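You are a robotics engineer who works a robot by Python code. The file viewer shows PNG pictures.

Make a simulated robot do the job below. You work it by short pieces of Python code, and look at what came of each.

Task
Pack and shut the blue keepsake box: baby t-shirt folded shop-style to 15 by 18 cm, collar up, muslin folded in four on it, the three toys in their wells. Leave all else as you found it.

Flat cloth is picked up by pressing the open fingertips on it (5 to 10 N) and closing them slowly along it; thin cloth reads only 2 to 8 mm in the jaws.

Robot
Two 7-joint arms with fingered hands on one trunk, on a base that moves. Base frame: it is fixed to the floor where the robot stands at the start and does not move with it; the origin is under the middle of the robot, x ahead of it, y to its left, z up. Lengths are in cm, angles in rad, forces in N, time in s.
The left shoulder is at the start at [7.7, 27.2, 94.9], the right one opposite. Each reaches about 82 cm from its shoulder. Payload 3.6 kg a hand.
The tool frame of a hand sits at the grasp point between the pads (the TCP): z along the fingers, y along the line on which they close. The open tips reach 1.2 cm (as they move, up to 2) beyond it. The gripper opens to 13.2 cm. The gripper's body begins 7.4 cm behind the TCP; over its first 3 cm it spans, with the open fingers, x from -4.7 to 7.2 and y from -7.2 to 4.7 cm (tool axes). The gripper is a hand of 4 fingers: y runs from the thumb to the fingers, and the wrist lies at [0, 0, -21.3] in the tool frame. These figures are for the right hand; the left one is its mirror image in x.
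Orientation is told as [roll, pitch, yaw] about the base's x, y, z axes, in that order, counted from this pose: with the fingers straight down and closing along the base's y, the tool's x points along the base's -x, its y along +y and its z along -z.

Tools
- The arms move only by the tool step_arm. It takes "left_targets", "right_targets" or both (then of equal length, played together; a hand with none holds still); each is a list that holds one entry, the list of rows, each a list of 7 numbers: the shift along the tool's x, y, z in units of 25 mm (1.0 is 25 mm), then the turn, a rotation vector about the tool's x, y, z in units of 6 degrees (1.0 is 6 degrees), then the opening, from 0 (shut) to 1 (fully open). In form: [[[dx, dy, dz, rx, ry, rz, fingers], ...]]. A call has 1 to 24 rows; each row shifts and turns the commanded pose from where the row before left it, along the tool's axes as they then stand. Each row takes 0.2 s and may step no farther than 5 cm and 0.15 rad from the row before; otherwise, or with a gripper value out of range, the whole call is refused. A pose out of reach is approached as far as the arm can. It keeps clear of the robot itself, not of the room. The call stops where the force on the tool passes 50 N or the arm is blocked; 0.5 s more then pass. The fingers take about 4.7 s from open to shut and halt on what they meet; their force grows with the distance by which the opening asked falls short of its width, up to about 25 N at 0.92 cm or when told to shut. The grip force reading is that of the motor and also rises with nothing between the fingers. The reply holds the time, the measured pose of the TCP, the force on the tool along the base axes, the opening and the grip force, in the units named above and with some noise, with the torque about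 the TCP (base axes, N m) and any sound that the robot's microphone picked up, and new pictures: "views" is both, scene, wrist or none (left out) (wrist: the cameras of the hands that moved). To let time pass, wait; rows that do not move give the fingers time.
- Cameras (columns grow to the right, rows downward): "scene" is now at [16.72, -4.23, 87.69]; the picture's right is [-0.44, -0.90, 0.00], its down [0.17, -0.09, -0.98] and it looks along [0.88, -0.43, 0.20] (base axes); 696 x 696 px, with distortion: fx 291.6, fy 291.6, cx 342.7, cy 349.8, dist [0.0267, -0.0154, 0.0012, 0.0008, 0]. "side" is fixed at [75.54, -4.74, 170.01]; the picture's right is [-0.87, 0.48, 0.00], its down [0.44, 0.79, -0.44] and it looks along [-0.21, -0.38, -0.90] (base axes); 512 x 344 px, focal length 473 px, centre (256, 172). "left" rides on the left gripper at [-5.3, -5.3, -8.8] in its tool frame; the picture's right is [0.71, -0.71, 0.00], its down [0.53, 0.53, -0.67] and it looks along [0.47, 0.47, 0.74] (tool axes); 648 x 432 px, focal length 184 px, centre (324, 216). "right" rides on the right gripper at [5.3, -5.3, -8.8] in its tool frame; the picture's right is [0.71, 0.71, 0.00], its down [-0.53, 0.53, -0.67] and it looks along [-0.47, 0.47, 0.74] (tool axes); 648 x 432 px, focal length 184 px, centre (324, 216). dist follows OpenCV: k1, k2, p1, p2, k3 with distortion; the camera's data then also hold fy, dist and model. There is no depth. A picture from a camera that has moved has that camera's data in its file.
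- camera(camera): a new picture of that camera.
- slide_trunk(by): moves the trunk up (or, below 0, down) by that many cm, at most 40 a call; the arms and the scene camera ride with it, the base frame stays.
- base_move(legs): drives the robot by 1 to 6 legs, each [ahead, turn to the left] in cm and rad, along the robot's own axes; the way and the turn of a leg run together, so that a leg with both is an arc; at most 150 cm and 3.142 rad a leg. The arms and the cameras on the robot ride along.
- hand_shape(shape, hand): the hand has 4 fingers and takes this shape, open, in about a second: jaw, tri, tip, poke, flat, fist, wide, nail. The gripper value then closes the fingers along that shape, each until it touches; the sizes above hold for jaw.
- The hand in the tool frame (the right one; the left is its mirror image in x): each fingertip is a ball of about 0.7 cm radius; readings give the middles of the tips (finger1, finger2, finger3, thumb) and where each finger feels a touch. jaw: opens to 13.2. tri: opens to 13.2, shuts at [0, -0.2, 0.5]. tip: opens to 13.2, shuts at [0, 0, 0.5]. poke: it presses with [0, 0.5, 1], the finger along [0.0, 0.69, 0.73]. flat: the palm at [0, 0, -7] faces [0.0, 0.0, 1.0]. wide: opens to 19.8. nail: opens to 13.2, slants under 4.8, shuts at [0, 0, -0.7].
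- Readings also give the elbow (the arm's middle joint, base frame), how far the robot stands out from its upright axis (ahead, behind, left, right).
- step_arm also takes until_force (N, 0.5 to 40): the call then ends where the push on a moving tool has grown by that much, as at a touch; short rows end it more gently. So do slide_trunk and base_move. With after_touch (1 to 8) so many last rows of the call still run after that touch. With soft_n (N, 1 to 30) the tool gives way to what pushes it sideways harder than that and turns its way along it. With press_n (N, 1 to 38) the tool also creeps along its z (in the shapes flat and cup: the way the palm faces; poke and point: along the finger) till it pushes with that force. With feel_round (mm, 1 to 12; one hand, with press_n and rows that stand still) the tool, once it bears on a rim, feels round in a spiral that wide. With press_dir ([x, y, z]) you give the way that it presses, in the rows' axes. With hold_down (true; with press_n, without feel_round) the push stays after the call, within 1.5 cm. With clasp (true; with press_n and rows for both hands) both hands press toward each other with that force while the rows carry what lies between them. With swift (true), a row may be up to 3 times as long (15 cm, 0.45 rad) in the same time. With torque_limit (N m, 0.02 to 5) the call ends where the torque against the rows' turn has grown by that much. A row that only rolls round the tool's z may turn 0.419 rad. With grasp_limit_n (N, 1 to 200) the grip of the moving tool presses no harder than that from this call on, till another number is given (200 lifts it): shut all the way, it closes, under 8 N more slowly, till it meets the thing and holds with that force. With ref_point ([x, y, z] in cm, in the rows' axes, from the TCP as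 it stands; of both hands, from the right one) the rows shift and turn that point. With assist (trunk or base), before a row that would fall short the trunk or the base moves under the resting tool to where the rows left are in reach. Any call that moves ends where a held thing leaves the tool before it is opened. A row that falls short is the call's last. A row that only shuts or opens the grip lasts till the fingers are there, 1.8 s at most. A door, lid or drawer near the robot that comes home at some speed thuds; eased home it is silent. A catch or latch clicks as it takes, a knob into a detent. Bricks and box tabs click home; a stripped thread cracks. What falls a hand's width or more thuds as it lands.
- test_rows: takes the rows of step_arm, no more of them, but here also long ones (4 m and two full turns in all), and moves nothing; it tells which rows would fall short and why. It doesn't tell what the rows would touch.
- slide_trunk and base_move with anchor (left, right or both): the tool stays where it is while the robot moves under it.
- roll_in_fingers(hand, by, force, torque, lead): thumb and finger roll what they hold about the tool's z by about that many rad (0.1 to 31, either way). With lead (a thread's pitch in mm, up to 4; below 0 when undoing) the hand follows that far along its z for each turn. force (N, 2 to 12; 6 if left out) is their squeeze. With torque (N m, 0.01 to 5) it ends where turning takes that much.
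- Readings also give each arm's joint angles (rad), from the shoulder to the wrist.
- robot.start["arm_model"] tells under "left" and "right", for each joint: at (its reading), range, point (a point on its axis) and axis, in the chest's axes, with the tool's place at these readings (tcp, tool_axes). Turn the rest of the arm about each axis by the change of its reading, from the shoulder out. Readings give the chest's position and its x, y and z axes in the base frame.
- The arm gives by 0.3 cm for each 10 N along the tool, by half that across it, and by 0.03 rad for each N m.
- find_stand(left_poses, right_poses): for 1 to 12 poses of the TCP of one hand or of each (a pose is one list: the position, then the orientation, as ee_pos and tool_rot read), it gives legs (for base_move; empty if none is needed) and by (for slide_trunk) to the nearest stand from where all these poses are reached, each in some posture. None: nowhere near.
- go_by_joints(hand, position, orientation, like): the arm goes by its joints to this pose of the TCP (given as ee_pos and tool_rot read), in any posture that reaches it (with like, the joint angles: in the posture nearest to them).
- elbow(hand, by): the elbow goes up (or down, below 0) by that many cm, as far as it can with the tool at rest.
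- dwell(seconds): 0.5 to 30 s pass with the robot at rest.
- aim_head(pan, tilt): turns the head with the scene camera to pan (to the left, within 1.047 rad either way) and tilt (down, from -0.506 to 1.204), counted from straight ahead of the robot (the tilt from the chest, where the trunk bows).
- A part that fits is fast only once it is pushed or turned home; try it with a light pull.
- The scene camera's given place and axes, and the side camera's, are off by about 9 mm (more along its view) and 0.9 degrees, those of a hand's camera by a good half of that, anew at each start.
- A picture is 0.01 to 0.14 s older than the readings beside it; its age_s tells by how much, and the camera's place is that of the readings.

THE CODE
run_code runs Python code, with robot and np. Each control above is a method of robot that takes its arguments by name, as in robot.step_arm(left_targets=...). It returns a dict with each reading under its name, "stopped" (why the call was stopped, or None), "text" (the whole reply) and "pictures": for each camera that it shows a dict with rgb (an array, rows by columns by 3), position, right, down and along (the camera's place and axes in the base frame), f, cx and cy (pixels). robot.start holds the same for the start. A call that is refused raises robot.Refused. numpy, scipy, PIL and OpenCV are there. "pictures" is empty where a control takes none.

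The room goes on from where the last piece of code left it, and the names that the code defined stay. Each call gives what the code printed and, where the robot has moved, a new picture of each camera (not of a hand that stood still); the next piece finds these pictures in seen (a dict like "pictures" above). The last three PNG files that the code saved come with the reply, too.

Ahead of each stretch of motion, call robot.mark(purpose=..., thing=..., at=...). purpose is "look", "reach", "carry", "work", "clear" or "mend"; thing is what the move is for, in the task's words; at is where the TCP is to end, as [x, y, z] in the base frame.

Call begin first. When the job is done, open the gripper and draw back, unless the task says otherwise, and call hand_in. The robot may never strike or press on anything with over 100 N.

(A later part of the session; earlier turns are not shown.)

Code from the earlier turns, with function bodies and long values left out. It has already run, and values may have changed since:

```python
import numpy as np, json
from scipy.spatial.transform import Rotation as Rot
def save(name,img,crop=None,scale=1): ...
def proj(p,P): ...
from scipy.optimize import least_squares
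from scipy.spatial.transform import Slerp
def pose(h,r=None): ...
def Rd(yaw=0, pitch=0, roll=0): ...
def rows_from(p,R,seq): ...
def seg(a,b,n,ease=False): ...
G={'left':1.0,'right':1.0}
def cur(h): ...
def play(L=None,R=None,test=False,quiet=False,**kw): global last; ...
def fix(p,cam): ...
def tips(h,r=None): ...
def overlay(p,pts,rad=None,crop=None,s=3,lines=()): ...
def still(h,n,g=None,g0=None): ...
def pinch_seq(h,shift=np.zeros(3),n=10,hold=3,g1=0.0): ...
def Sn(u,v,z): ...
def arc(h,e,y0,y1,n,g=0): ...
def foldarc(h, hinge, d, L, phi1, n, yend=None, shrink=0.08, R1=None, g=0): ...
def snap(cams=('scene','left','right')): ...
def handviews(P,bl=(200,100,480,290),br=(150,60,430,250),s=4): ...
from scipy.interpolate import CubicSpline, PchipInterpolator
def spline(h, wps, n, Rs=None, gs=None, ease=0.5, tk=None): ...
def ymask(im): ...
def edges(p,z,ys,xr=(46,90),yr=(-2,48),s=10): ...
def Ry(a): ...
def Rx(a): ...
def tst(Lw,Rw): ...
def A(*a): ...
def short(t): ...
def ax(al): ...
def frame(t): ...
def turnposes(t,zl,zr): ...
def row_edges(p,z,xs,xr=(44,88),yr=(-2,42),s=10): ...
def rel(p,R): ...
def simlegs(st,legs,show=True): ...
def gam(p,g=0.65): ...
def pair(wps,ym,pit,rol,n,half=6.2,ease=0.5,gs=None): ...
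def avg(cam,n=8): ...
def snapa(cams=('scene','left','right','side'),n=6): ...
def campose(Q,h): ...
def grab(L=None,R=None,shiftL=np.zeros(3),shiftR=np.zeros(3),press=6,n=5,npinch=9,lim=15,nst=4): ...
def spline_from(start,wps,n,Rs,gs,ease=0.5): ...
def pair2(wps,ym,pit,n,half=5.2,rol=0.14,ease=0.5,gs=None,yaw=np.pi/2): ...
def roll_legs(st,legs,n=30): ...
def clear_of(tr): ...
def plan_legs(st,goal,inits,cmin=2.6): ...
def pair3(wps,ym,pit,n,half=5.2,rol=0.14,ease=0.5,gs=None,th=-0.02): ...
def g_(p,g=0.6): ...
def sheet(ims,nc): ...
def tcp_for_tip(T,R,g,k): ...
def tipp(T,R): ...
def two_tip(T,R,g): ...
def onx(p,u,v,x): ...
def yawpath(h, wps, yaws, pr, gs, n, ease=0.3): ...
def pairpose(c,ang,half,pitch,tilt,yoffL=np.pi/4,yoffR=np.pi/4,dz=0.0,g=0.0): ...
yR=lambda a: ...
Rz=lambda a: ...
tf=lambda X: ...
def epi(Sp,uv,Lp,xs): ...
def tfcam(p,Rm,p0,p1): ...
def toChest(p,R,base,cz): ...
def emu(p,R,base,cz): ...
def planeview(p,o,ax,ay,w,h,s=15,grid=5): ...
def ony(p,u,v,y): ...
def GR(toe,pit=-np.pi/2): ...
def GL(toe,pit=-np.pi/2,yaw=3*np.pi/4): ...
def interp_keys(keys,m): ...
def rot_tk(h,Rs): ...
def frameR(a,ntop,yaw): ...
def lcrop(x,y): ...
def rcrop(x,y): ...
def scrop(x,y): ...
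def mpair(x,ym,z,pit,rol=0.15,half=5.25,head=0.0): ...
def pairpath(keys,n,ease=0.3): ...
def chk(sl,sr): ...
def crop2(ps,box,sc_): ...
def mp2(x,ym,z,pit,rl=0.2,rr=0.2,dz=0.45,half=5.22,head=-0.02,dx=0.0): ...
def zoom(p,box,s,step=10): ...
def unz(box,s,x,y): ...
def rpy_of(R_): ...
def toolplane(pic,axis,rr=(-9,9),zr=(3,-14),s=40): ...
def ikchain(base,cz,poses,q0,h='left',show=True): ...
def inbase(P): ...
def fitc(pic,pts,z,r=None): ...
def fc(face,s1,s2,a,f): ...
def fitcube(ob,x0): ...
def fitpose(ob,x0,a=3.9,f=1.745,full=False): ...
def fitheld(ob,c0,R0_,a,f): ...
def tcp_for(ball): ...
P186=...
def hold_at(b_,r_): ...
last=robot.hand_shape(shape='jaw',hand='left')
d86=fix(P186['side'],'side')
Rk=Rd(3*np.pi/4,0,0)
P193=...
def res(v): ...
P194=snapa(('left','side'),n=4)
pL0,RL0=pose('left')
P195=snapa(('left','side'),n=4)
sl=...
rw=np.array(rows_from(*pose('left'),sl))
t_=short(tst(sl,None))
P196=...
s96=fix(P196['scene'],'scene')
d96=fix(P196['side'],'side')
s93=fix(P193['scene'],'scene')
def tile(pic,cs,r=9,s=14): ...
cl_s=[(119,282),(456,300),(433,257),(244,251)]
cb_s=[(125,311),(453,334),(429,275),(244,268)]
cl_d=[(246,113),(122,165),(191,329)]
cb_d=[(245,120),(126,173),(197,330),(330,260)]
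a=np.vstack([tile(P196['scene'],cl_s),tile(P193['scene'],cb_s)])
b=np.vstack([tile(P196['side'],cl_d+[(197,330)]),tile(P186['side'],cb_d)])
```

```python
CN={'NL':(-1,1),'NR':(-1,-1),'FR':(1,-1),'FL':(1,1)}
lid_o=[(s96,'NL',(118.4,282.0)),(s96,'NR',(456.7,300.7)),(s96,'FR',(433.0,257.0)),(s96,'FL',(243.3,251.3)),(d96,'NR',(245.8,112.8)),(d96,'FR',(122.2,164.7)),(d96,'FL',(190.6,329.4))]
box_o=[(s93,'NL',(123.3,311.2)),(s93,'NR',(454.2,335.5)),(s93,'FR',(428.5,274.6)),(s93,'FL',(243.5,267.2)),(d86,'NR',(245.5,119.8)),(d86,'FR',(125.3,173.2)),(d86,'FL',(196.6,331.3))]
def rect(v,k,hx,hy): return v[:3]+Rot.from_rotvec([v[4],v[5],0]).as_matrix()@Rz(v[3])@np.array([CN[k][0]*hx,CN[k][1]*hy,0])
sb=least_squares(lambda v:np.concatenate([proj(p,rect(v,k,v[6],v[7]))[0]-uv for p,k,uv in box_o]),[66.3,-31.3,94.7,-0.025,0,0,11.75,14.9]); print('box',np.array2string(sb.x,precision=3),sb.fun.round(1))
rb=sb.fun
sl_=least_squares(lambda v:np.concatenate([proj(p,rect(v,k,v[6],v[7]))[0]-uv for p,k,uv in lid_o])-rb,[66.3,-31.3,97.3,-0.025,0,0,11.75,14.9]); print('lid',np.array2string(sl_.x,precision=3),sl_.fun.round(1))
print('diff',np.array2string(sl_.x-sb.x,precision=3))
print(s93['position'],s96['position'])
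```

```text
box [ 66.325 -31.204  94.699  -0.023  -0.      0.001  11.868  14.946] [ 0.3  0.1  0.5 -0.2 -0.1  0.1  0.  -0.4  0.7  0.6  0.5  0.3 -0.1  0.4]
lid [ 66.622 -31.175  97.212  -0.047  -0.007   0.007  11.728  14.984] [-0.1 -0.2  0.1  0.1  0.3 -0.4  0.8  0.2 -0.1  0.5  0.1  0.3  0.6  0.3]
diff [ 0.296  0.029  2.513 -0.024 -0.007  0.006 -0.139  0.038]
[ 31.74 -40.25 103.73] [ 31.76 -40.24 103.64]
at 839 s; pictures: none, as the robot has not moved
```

```python
p_,R_=pose('left')
Rl=Rot.from_rotvec([0.006,-0.005,0.024]).as_matrix()@R_
pt=p_+[-0.30,-0.04,-0.7]
play(seg(cur('left'),(pt,Rl,0.0),4,ease=True),None,until_force=3)
P197=snapa(('side','scene'),n=6)
s97=fix(P197['scene'],'scene'); d97=fix(P197['side'],'side')
pred=sb.x[:6]+[0,0,1.8,0,0,0]
cs_=[proj(s97,rect(pred,k,11.8,14.95))[0] for k in ('NL','NR','FR','FL')]; cd_=[proj(d97,rect(pred,k,11.8,14.95))[0] for k in ('NR','FR','FL','NL')]
print(np.round(cs_,1),np.round(cd_,1))
save('a',np.vstack([tile(P197['scene'],cs_),tile(P197['side'],cd_)]))
save('b',zoom(P197['scene'],(110,240,470,360),4,20))
```

```text
t 840.1 stopped None base [16.33, -35.48, -0.846] chest [16.73, -35.87, 113.61]
  left [65.96, -30.7, 98.99] [-0.007, 0.002, 2.379] F [0.0, 0.1, -4.3] w 3.46 gf 18.2 q [0.724, 1.897, -0.606, 2.342, 1.857, -1.415, -0.733]
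  > left_touch: [[-1.52, -0.09, 0.3], [-0.05, 1.65, 0.24], [1.69, 0.11, 0.31], [0.08, -1.63, 0.32]]
  > left joints allow a turn about the tool's z of: [2.269, -3.665]
  > stops so far: 1
[[117.5 291.3]
 [459.4 312.2]
 [430.5 261.8]
 [241.7 254.9]] [[245.7 115.3]
 [123.6 168.8]
 [195.7 330. ]
 [331.5 258. ]]
at 840 s; pictures: scene, left, side, a.png, b.png
```

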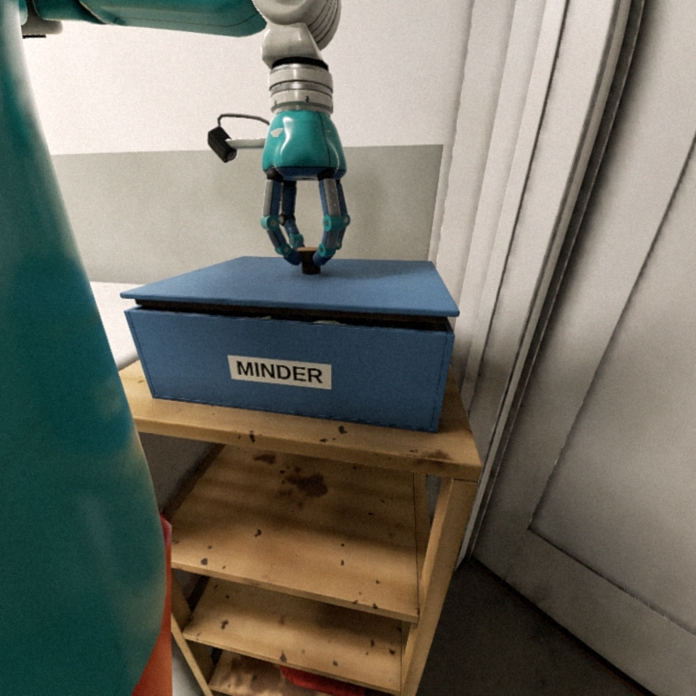

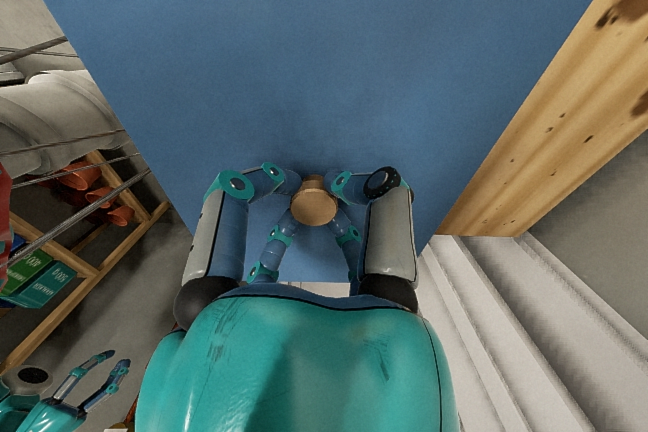

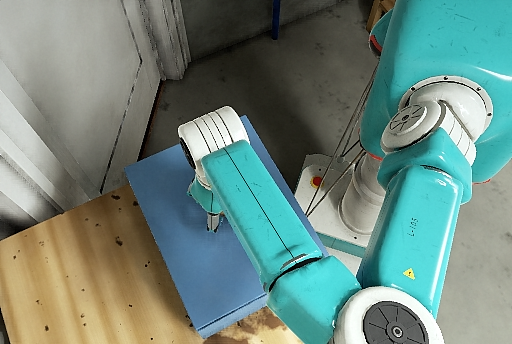

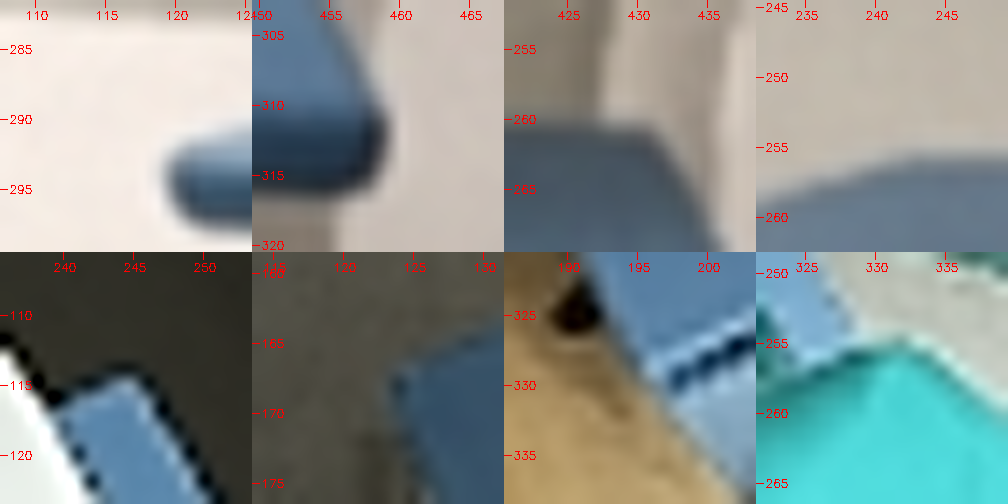

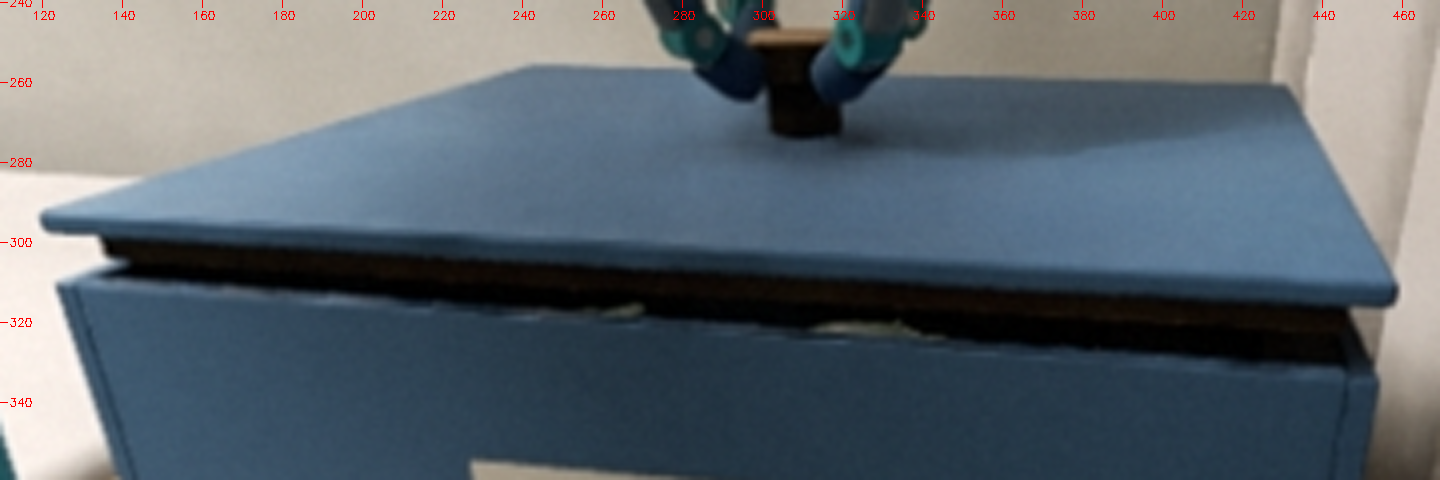

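```python
lid_o=[(s97,'NL',(118.8,292.6)),(s97,'NR',(459.4,311.0)),(s97,'FR',(431.0,260.6)),(s97,'FL',(241.8,255.6)),(d97,'NR',(245.2,114.0)),(d97,'FR',(123.0,167.2)),(d97,'FL',(195.3,329.0))]
sl_=least_squares(lambda v:np.concatenate([proj(p,rect(v,k,v[6],v[7]))[0]-uv for p,k,uv in lid_o])-rb,[66.3,-31.3,96.5,-0.025,0,0,11.75,14.9]); print('lid',np.array2string(sl_.x,precision=3),sl_.fun.round(1))
df=sl_.x-sb.x; print('diff',np.array2string(df,precision=3))
if np.abs(df[:2]).max()<0.3 and abs(df[3])<0.015:
    p_,R_=pose('left')
    Rl=Rot.from_rotvec([-df[4]*0.8,-df[5]*0.8,-df[3]]).as_matrix()@R_
    q0=p_+[-df[0],-df[1],0]
    seq=[(q0+[0,0,-dz_],Rl,0.0) for dz_ in (0.1,0.3,0.55,0.8,1.0,1.2,1.35,1.5)]
    play(seq,None,until_force=5)
    P198=snapa(('side','scene'),n=6)
    save('b',zoom(P198['scene'],(110,240,470,360),4,20))
```

```text
lid [ 66.318 -31.259  96.531  -0.025  -0.009  -0.003  11.769  14.943] [-0.1 -0.1  0.   0.   0.3 -0.3  0.4  0.1 -0.1  0.3  0.1  0.3  0.3  0.1]
diff [-0.007 -0.055  1.832 -0.002 -0.009 -0.004 -0.099 -0.003]
t 842.6 stopped stopped in row 8 (left hand): the force on the tool changed by as much as was asked; the commanded pose now lies on the row's line, as far along as the tool got base [16.33, -35.48, -0.846] chest [16.72, -35.88, 113.61]
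  left [65.95, -30.66, 97.71] [-0.012, -0.006, 2.377] F [0.1, -0.5, -2.3] w 3.46 gf 18.2 q [0.702, 1.876, -0.621, 2.347, 1.819, -1.405, -0.721]
  > left_touch: [[-1.48, -0.11, 0.32], [0.05, 1.55, 0.26], [1.64, 0.18, 0.42], [0.08, -1.57, 0.29]]
  > left joints allow a turn about the tool's z of: [2.269, -3.665]
  > stops so far: 1
  > stopped in row 8 (left hand): the force on the tool changed by as much as was asked; the commanded pose now lies on the row's line, as far along as the tool got
at 843 s; pictures: scene, left, side, b.png
```

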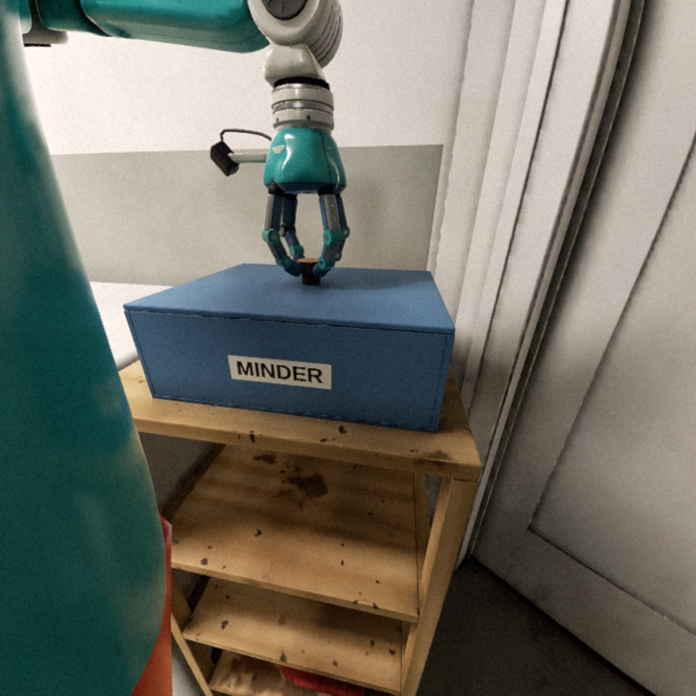

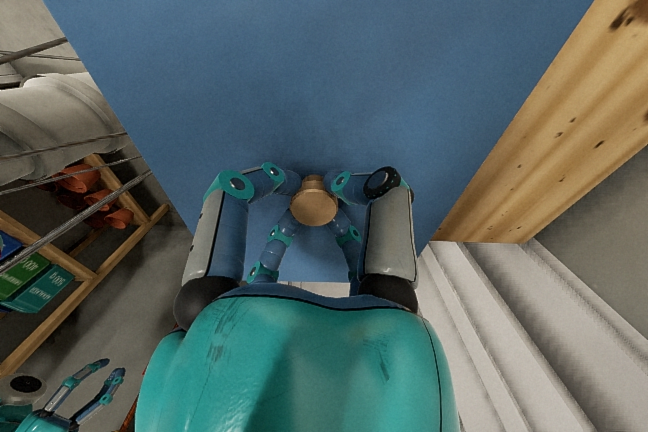

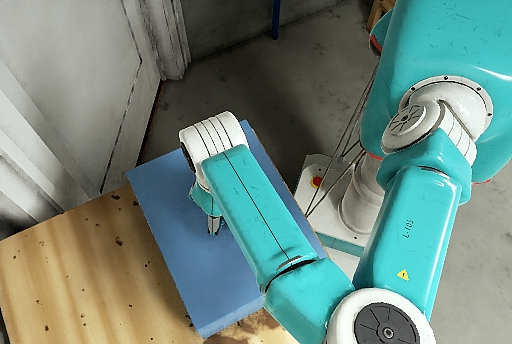

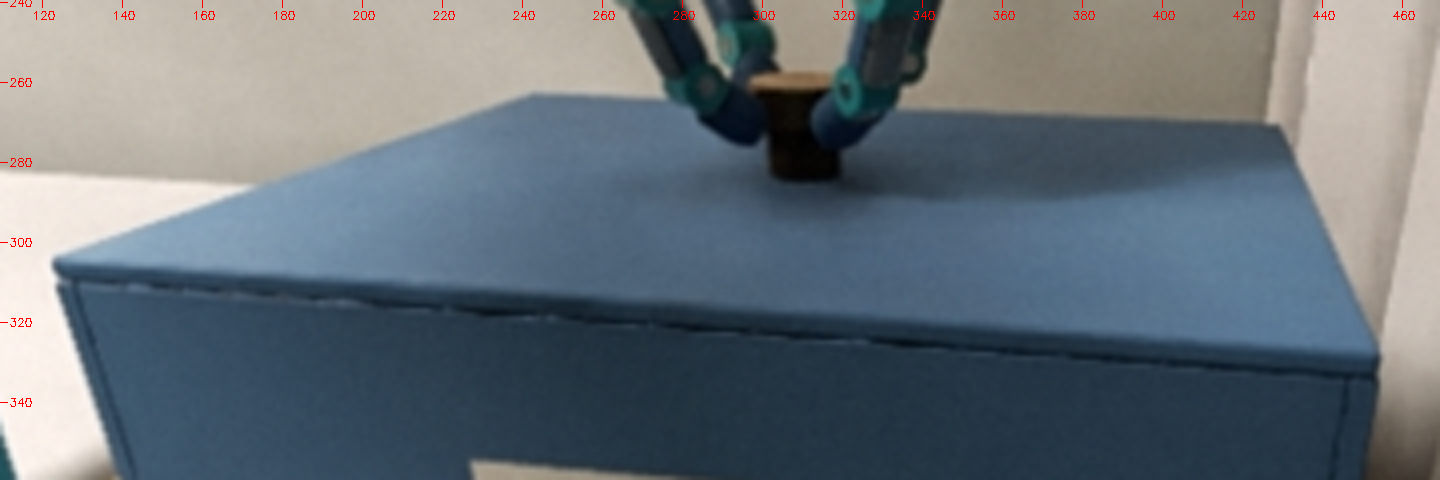

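```python
p_,R_,_=cur('left')
pre=[(p_+[0,0,-0.05],R_,0.30),(p_+[0,0,-0.05],R_,0.34),(p_+[0,0,0.1],R_,0.38),(p_+[0,0,1.0],R_,0.42),(p_+[0,0,2.6],R_,0.47)]
W=np.array([p_+[0,0,2.6],p_+[1.0,1.5,6.5],[72,-19,109],[76,-5,110]]); f_=PchipInterpolator([0,3,9,16],W)
sl_r=Slerp([0,1],Rot.from_matrix([R_,Rd(3*np.pi/4+0.1,-0.3,0)]))
post=[]
for k in range(1,17):
    a_=k/16; s_=a_*0.6+0.4*np.sin(a_*np.pi/2)
    post.append((f_(16*s_),sl_r(s_).as_matrix(),min(1.0,0.47+0.045*k)))
seq=pre+post
t_=short(tst(seq,None)); print(t_)
if 'every row' in t_:
    robot.mark(purpose='clear',thing='lid of the keepsake box',at=[76,-5,110])
    play(seq,None)
    P199=snapa(n=6)
    save('a',zoom(P199['scene'],(110,240,470,440),4,20))
    save('b',zoom(P199['side'],(100,90,360,344),4,20))
```

```text
left hand would fall short: row 20, 21 (row 20: joint 2 at its end (1 is at the shoulder); short by 0.6 cm and 0.0 rad; another posture of the arm reaches the last pose)
at 843 s; pictures: scene, side
```

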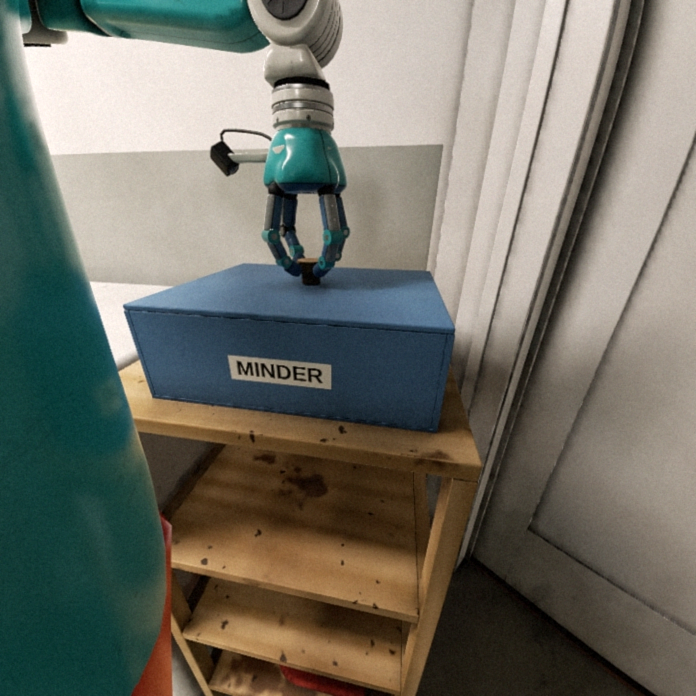

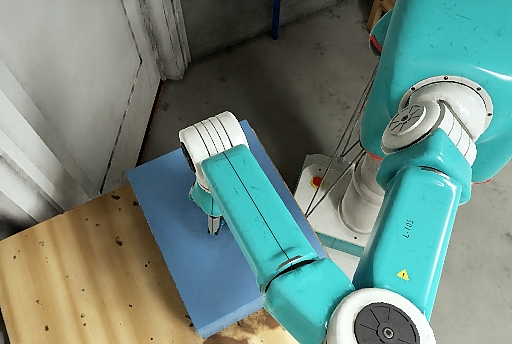

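```python
W=np.array([p_+[0,0,2.6],p_+[-0.3,-1.8,6.8],[62,-44,109],[54,-57,110]]); f_=PchipInterpolator([0,3,9,16],W)
sl_r=Slerp([0,1],Rot.from_matrix([R_,Rd(3*np.pi/4-0.3,-0.15,-0.2)]))
post=[]
for k in range(1,17):
    a_=k/16; s_=a_*0.6+0.4*np.sin(a_*np.pi/2)
    post.append((f_(16*s_),sl_r(s_).as_matrix(),min(1.0,0.47+0.045*k)))
seq=pre+post
t_=short(tst(seq,None)); print(t_)
if 'every row' in t_:
    robot.mark(purpose='clear',thing='lid of the keepsake box',at=[54,-57,110])
    play(seq,None)
    P199=snapa(n=6)
    save('a',zoom(P199['scene'],(110,240,470,440),4,20))
    save('b',zoom(P199['side'],(100,90,360,344),4,20))
```

```text
every row is in reach
t 847.9 stopped None base [16.33, -35.48, -0.846] chest [16.71, -35.85, 113.67]
  left [54.17, -56.98, 110.02] [-0.035, 0.243, 2.049] F [-0.1, 0.2, -0.7] w 13.2 gf 0.0 q [1.63, 0.913, -0.956, 2.005, 1.665, -1.778, -0.361]
  > left joints allow a turn about the tool's z of: [2.618, -3.316]
  > stops so far: 1
at 848 s; pictures: scene, left, side, a.png, b.png
```

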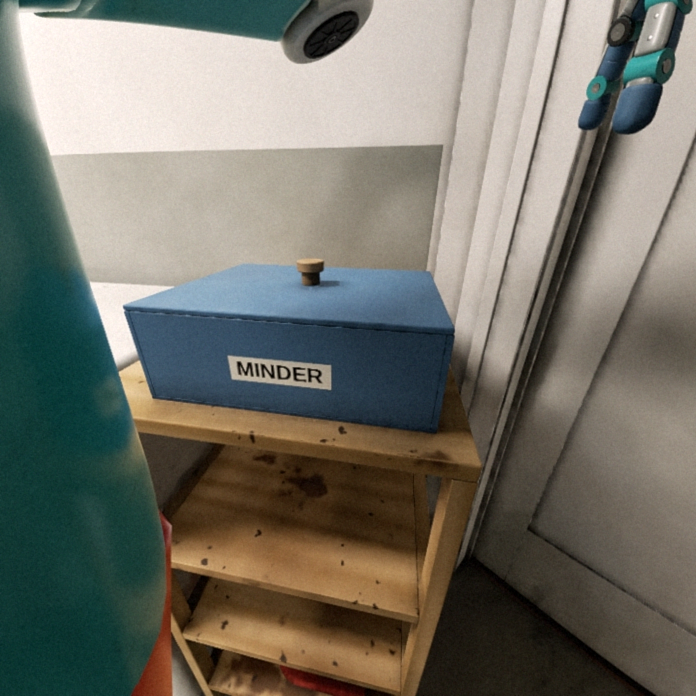

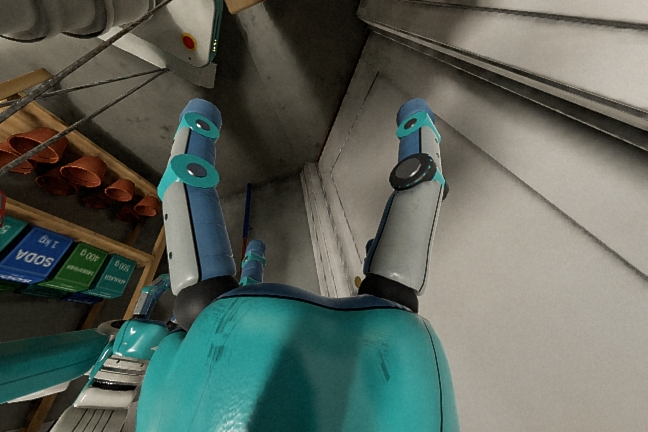

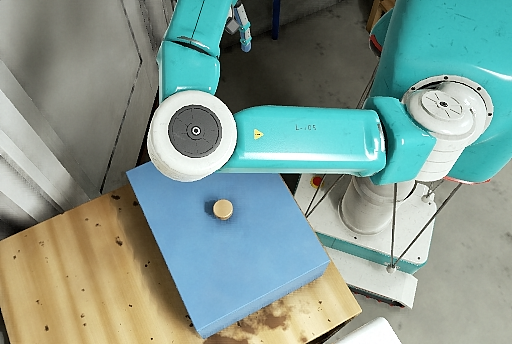

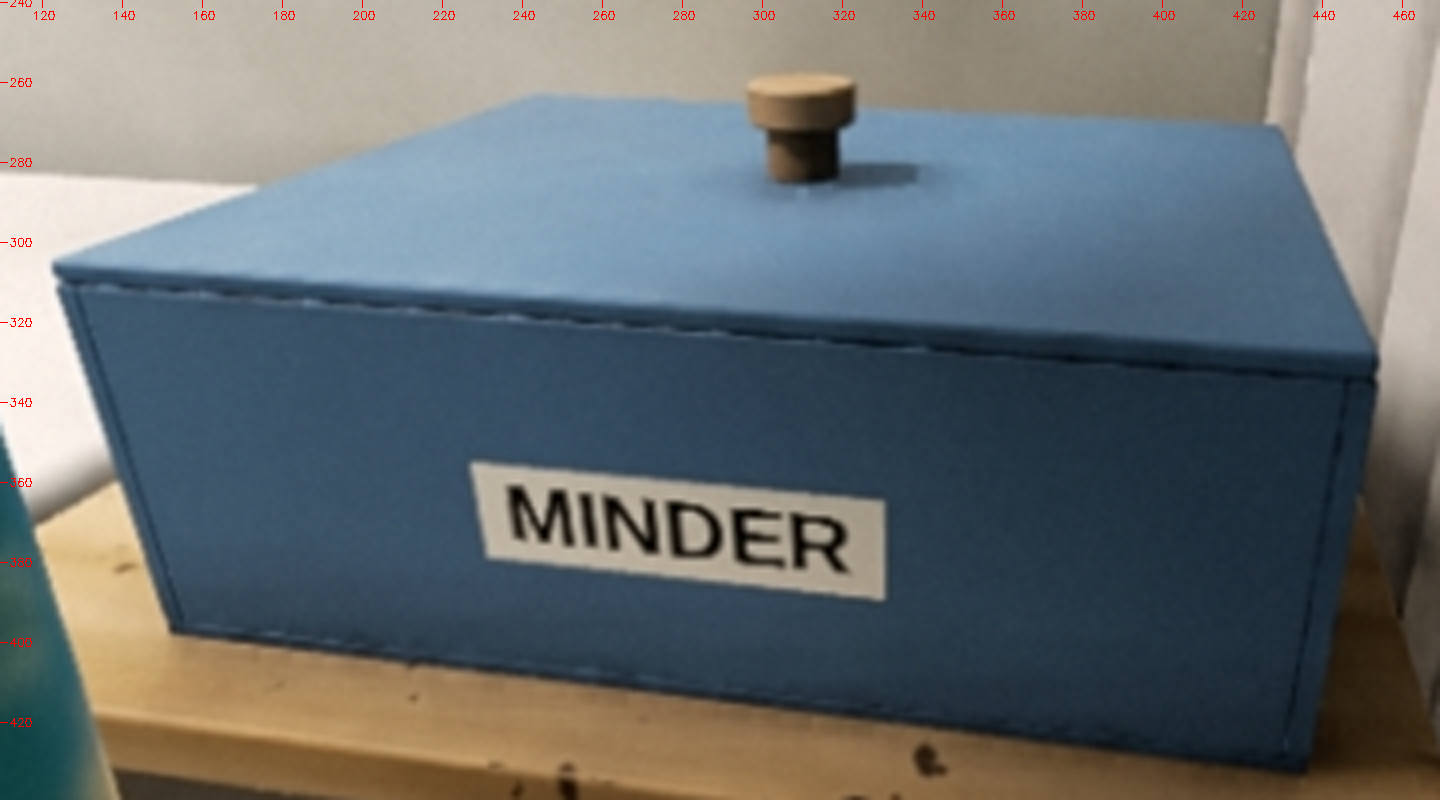

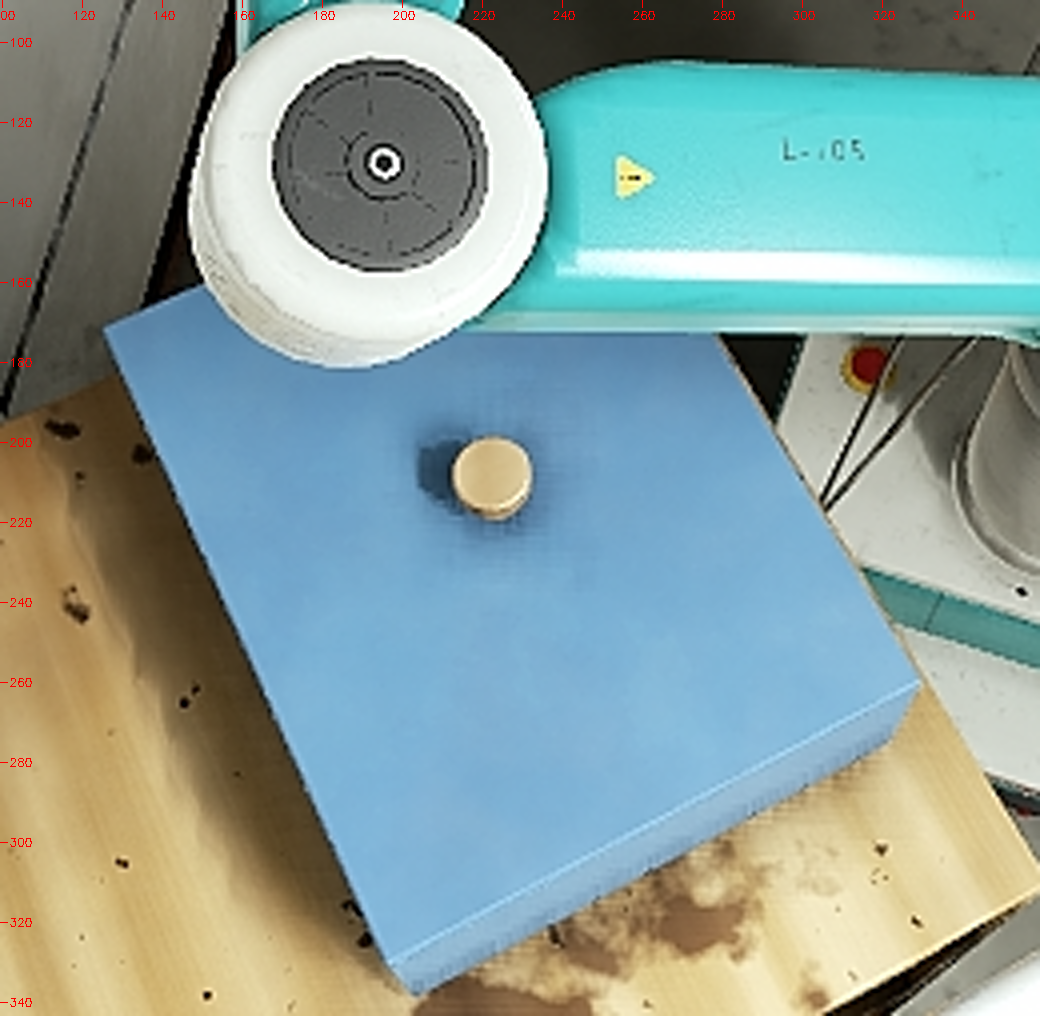

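```python
s99=fix(P199['scene'],'scene'); d99=fix(P199['side'],'side')
BA=(110,240,470,440); BB=(100,90,360,344)
lo=[(s99,'NL',unz(BA,4,52,263)),(s99,'NR',unz(BA,4,1380,354)),(s99,'FR',unz(BA,4,1280,126)),(s99,'FL',unz(BA,4,533,95)),(d99,'FR',unz(BB,4,103,329)),(d99,'FL',unz(BB,4,388,967)),(d99,'NL',unz(BB,4,921,682))]
s_=least_squares(lambda v:np.concatenate([proj(p,rect(v,k,v[6],v[7]))[0]-uv for p,k,uv in lo]),[66.3,-31.3,95.3,-0.025,0,0,11.75,14.9]); print(np.array2string(s_.x-sb.x,precision=3),s_.fun.round(1))
```

```text
[ 0.016  0.039  0.536 -0.002 -0.001 -0.001 -0.087 -0.025] [ 0.1 -0.1  0.4  0.1 -0.5 -0.2  0.3 -0.   0.4  0.3 -0.1 -0.2  0.2  0.6]
at 848 s; pictures: none, as the robot has not moved
```

Request:
hand_in()

```text
Handed in.
```

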